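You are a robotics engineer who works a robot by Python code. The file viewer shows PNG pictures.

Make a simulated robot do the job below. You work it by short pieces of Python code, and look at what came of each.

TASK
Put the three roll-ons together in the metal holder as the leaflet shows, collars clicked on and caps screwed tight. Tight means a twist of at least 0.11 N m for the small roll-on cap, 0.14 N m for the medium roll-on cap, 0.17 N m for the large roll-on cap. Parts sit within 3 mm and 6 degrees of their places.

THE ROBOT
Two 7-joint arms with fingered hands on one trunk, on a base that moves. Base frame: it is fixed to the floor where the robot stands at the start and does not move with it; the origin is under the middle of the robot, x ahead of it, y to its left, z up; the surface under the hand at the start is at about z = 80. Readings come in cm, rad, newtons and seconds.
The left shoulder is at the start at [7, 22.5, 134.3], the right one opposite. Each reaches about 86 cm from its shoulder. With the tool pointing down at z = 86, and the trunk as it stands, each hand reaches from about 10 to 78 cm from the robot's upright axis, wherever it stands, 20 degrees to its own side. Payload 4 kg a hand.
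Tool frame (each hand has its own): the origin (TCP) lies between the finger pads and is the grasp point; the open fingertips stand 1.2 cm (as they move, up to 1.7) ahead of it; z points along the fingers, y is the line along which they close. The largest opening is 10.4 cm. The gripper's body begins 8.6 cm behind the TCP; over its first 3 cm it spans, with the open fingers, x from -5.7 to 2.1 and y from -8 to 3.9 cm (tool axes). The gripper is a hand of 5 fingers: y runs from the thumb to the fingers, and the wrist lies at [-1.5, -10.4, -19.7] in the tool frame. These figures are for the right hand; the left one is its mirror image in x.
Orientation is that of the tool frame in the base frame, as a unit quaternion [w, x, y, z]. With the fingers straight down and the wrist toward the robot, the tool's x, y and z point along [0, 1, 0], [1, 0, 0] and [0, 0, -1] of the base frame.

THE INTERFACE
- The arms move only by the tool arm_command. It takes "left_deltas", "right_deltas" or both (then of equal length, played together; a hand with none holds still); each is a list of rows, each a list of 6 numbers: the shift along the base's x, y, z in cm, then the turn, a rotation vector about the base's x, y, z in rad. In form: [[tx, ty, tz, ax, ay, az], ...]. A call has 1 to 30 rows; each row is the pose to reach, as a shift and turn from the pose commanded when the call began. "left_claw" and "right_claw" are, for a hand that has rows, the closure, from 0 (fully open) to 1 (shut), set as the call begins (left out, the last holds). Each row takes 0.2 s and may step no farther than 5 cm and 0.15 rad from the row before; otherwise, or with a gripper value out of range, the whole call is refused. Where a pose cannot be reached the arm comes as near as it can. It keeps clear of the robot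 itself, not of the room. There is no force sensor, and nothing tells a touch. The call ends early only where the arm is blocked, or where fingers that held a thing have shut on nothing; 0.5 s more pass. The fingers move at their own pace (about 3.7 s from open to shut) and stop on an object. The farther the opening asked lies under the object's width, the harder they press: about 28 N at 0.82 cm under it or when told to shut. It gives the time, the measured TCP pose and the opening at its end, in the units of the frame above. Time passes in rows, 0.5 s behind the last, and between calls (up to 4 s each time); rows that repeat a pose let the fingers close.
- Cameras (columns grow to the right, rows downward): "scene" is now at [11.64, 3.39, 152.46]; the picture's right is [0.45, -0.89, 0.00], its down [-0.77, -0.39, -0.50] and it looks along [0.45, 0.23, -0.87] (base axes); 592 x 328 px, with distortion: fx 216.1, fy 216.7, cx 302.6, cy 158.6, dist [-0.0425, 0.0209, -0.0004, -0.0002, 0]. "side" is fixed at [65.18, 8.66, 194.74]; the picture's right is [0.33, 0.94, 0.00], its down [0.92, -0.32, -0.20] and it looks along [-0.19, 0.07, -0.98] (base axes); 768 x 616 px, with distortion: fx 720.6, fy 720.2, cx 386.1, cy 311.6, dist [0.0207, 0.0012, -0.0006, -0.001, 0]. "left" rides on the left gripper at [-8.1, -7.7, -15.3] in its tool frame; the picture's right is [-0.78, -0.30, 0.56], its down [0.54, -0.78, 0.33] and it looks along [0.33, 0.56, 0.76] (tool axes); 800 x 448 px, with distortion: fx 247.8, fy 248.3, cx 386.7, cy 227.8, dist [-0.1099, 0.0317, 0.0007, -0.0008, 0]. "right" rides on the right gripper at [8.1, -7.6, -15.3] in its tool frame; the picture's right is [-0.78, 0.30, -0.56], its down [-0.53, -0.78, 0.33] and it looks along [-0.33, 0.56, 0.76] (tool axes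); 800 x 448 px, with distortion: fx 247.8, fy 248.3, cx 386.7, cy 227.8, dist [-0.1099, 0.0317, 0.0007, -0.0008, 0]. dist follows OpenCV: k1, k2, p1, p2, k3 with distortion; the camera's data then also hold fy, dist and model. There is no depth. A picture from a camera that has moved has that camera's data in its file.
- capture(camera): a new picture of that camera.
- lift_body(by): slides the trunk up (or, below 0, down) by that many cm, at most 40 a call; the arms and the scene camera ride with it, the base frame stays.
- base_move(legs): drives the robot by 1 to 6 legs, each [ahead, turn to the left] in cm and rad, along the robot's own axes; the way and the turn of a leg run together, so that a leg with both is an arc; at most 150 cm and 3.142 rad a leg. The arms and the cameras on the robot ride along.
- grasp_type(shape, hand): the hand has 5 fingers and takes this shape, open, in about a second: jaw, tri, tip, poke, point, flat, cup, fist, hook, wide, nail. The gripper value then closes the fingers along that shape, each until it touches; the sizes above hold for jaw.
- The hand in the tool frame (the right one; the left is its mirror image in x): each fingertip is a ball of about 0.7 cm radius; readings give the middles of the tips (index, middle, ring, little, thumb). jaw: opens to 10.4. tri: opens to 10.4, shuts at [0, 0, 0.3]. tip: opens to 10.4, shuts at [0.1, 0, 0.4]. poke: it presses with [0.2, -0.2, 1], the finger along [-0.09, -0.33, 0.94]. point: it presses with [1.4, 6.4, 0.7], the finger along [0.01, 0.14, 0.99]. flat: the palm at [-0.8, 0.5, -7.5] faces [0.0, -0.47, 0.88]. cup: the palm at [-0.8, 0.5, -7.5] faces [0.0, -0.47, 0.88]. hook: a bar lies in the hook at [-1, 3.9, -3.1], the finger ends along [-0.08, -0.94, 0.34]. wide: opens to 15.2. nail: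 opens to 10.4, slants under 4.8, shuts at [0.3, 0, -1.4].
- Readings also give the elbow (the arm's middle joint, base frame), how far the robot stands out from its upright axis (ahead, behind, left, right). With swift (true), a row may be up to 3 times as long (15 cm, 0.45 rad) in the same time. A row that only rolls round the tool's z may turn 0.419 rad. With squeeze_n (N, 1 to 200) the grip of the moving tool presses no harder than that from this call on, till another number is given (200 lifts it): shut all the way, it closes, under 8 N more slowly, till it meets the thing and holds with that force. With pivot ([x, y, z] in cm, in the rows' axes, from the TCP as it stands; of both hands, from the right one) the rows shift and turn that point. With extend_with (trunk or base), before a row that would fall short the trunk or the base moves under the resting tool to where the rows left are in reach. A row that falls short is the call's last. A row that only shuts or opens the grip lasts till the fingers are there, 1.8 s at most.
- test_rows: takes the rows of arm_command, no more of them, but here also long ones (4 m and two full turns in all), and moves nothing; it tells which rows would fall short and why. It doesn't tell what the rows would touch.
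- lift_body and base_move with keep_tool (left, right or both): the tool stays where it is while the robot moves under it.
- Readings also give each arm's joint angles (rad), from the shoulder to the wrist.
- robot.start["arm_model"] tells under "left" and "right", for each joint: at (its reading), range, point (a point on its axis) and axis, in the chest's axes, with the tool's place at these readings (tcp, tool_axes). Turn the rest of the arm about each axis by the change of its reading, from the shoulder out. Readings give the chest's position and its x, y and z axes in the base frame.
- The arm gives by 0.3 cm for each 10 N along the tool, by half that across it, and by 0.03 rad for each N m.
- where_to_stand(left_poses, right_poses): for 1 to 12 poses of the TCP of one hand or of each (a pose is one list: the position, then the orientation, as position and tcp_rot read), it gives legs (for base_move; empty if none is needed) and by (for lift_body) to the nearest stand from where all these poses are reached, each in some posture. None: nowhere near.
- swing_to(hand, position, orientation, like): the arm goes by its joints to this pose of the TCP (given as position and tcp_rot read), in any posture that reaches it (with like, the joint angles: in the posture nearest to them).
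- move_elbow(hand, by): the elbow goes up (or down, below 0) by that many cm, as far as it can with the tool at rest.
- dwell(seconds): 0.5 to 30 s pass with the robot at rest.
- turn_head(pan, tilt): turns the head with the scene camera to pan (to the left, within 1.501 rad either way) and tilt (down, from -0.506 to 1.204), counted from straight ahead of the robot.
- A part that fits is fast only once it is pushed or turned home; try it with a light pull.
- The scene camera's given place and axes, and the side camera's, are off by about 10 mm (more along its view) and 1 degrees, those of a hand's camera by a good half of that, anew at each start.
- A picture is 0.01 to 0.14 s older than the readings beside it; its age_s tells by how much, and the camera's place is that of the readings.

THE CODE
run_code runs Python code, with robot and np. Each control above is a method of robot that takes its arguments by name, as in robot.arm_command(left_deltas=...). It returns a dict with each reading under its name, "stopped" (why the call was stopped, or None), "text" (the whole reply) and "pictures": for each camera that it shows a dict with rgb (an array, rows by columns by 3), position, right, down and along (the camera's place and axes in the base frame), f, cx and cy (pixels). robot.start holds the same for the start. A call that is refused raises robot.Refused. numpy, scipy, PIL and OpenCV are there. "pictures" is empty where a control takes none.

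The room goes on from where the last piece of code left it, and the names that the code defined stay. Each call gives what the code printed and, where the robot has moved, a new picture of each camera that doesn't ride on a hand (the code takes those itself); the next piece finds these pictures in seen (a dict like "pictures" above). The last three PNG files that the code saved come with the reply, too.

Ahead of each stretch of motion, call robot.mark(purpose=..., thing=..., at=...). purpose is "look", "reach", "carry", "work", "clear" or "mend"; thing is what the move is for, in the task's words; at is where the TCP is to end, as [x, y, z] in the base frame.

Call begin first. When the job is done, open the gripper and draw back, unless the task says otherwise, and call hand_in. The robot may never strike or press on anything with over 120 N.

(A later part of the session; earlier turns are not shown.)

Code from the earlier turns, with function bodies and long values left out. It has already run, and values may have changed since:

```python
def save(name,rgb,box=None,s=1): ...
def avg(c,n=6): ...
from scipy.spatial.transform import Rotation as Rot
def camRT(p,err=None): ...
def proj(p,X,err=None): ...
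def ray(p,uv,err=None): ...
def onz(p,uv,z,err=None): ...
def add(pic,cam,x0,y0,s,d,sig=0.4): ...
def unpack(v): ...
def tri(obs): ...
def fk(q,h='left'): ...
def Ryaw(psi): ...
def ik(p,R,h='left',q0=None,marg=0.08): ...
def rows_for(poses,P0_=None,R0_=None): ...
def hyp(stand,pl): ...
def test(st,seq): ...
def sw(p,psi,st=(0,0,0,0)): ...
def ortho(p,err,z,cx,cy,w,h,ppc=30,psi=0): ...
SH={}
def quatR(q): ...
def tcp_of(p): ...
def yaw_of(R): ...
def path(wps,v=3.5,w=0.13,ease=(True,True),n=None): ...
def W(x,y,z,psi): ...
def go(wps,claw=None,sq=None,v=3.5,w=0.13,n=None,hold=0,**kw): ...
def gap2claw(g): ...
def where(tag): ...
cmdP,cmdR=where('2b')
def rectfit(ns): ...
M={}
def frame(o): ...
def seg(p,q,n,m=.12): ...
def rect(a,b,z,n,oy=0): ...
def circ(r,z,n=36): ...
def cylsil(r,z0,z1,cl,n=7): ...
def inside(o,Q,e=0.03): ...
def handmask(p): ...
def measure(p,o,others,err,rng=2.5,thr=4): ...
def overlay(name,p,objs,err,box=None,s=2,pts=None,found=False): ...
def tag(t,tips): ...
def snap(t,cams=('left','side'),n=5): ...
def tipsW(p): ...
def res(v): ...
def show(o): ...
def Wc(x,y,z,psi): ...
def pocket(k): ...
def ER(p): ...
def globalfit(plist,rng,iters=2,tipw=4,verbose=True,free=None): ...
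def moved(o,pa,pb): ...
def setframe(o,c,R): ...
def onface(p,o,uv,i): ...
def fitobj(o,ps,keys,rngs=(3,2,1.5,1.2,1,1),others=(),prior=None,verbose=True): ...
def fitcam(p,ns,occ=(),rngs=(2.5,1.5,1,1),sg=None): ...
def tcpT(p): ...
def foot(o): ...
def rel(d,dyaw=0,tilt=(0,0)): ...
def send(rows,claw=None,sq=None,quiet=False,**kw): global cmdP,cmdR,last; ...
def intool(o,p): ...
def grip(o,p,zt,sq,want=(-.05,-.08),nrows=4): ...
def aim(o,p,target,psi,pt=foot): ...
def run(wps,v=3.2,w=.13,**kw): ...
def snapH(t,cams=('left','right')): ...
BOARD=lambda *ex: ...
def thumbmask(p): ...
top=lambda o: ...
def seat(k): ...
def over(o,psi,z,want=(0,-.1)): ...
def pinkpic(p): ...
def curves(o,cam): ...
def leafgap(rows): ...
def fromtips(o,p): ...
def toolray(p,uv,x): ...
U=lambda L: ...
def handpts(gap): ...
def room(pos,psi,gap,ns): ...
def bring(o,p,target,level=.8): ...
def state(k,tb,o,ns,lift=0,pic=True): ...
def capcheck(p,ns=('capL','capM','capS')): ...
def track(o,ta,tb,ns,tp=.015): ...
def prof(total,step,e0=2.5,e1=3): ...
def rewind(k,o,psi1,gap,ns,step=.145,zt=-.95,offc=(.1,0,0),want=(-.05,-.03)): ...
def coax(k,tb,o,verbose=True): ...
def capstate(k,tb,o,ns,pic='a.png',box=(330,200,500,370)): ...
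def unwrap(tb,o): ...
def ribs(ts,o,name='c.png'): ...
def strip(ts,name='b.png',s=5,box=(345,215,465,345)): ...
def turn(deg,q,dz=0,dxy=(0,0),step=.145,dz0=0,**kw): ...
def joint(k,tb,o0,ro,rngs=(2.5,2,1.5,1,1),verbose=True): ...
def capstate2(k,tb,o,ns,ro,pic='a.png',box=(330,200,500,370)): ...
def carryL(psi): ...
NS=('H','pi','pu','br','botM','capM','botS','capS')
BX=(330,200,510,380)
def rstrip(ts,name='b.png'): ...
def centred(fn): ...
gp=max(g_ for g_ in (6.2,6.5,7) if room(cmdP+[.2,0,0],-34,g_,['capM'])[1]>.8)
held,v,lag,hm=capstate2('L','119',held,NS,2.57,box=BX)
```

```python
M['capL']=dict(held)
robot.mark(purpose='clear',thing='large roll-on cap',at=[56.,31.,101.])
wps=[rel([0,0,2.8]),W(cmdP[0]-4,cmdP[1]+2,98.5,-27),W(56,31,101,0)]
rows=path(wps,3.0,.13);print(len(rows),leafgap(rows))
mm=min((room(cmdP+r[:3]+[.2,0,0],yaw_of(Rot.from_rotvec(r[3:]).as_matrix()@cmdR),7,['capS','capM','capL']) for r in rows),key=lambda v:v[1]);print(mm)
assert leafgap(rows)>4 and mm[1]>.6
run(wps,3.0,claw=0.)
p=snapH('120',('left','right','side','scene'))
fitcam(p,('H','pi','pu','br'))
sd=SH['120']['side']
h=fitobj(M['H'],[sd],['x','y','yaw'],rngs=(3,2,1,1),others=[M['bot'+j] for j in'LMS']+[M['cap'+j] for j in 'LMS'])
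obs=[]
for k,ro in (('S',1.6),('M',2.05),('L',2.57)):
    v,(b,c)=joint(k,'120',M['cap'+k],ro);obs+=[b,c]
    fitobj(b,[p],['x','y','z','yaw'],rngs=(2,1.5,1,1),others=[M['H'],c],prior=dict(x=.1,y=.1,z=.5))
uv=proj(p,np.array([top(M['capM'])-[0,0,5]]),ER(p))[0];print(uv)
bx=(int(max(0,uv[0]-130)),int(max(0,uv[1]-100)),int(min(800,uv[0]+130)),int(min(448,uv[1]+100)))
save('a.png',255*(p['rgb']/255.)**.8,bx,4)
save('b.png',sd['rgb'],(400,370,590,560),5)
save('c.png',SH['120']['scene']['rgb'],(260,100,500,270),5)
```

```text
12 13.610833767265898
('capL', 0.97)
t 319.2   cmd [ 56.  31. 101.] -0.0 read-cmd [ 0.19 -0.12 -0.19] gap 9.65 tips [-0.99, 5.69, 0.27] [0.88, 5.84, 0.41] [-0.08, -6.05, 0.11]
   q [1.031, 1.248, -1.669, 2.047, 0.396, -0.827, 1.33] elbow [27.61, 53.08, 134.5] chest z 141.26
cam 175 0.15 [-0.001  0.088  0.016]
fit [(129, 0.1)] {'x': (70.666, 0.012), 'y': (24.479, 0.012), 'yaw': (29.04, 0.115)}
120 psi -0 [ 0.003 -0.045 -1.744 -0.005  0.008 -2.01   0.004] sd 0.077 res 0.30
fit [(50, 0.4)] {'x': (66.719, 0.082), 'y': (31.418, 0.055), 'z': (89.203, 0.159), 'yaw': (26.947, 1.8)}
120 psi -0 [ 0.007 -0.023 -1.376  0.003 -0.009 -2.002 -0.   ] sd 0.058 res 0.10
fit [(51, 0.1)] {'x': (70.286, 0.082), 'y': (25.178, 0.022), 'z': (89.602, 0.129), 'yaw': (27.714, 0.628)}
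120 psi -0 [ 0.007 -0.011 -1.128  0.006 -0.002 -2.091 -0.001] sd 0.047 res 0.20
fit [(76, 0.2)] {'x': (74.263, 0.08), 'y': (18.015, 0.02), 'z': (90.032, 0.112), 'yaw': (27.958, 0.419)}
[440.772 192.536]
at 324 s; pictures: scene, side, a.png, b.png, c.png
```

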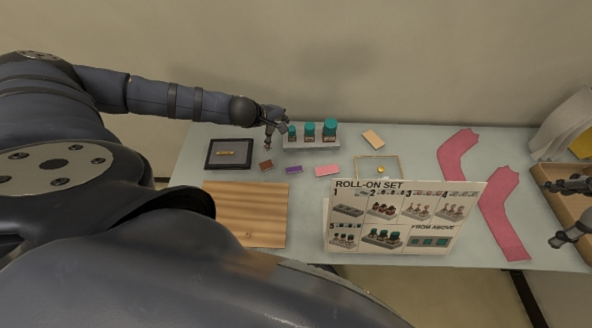

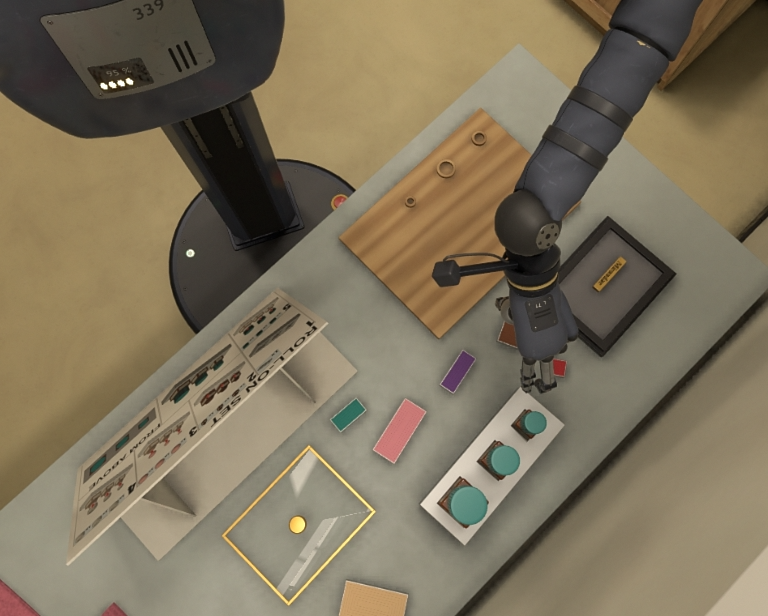

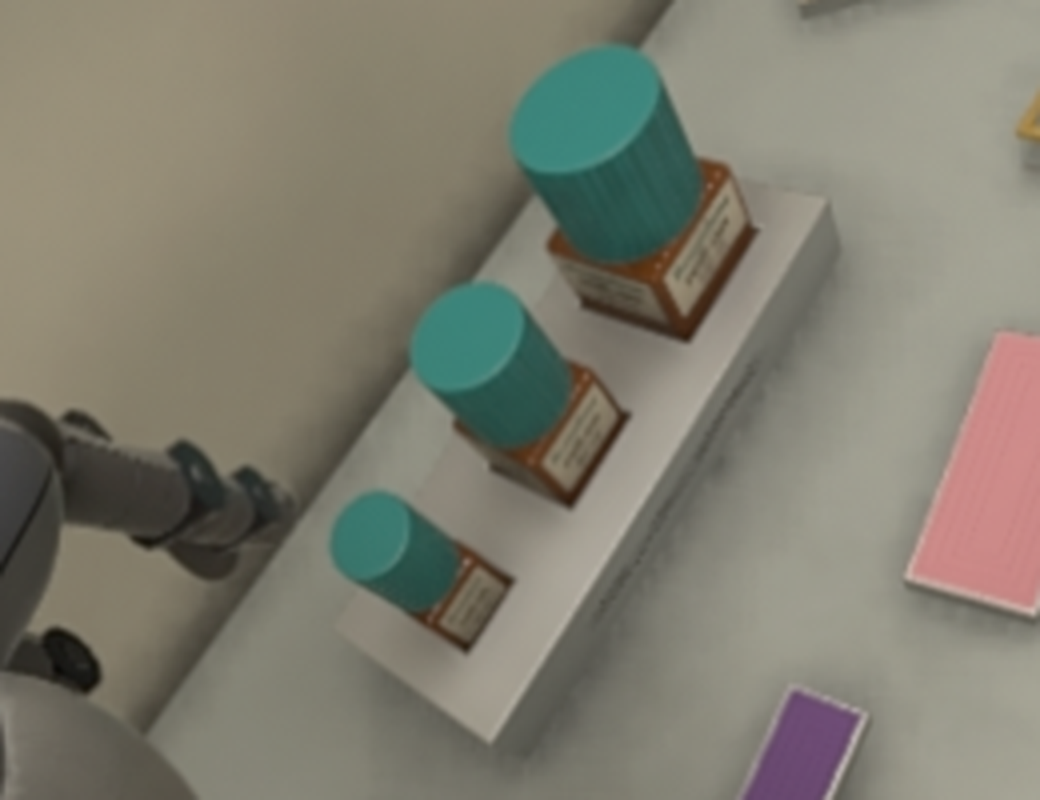

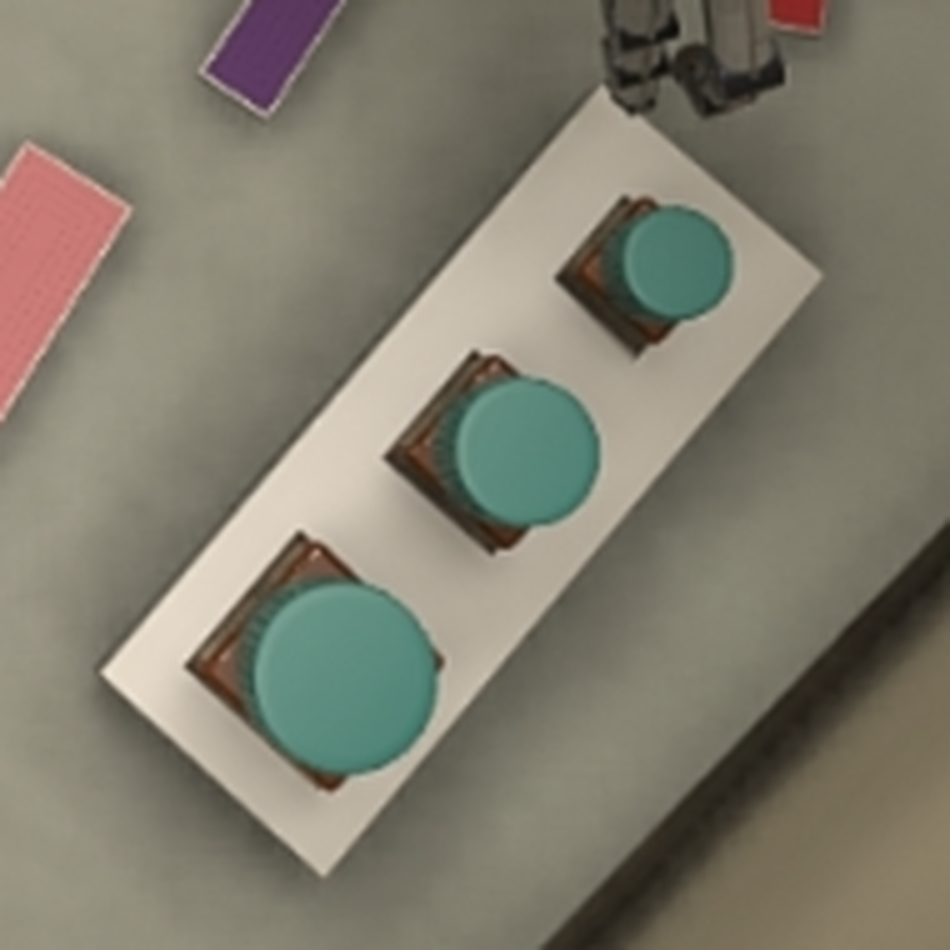

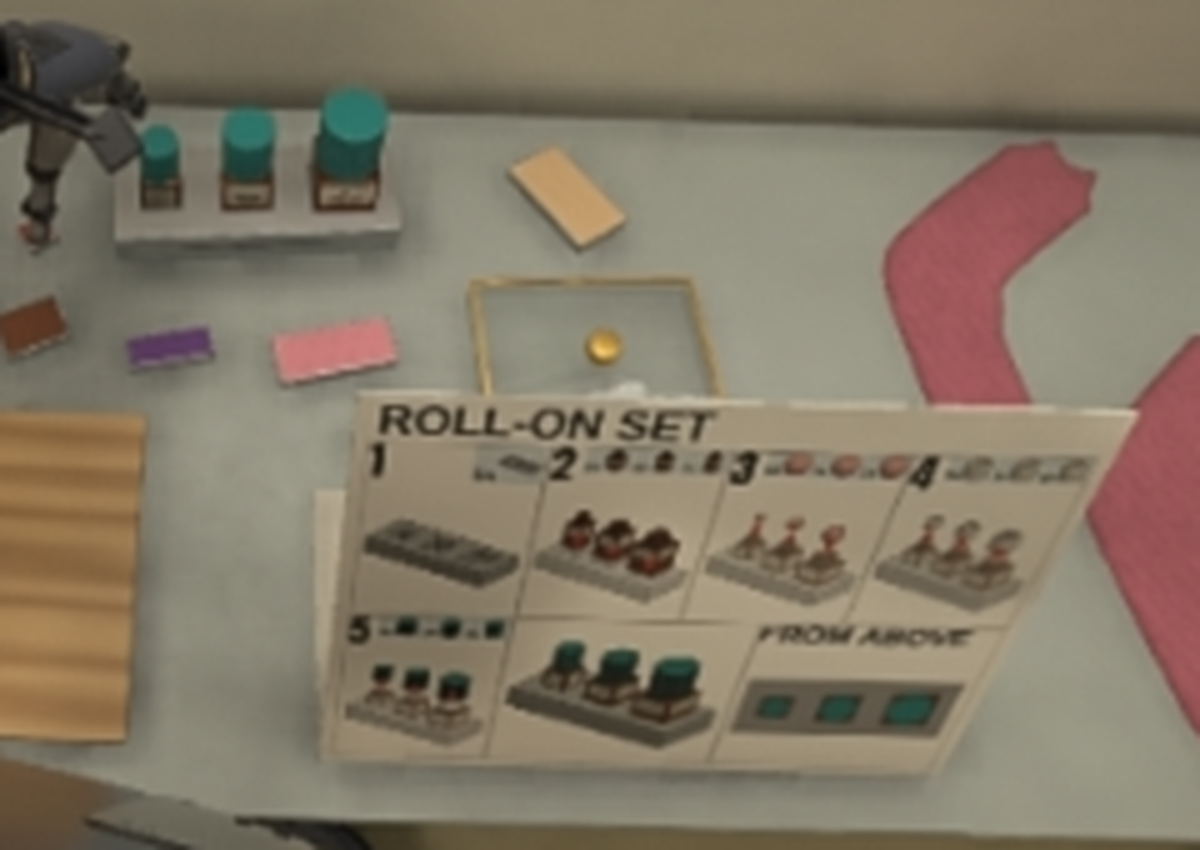

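```python
a=robot.start['pictures']['side']['rgb'];b_=SH['120']['side']['rgb']
save('a.png',np.concatenate([a,b_],1),None,1.1)
print(M['botS']['z'],M['botM']['z'],M['botL']['z'])
```

```text
89.0 89.61 90.03211371519563
at 324 s; pictures: a.png
```

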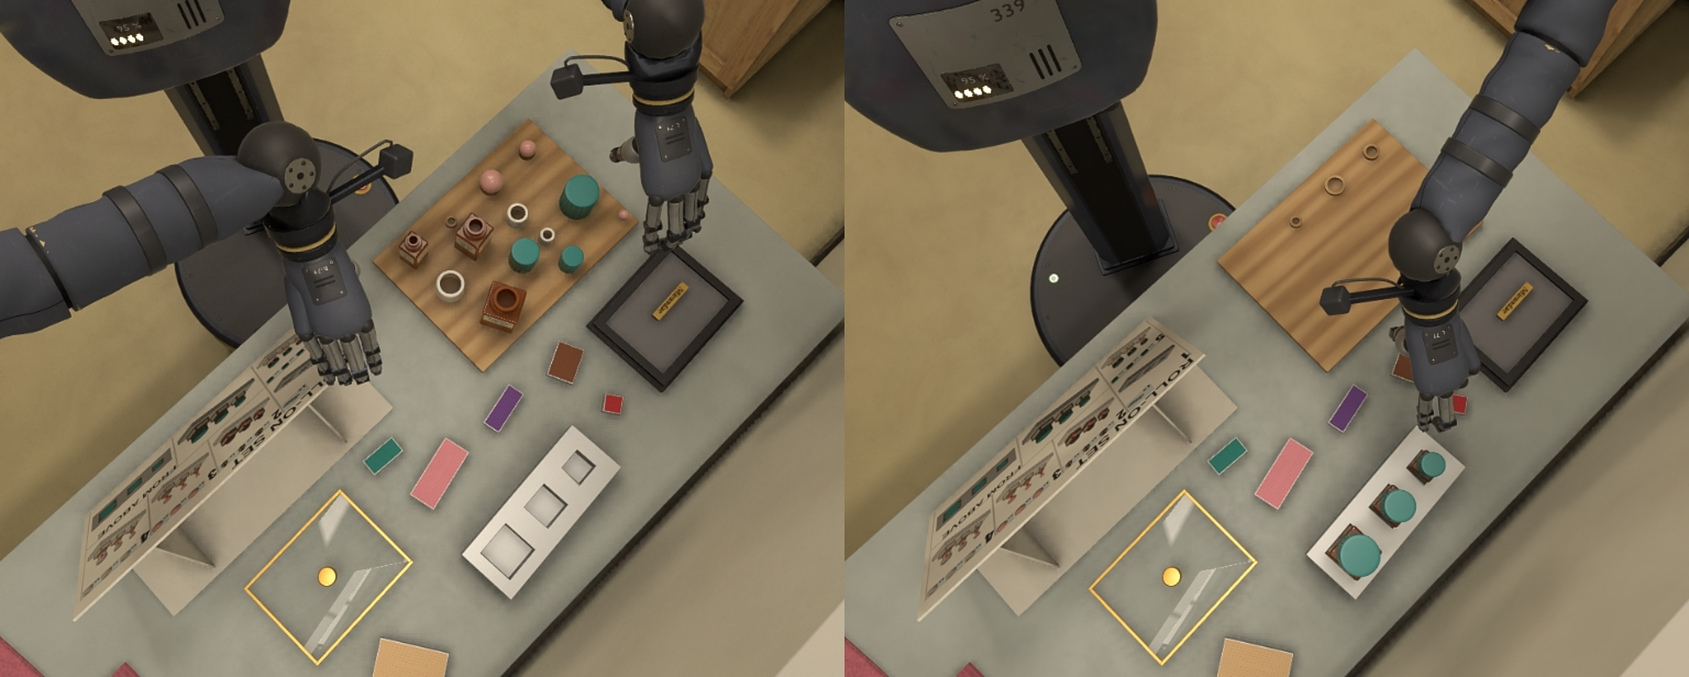

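Request:
hand_in()

```text
Handed in.
```

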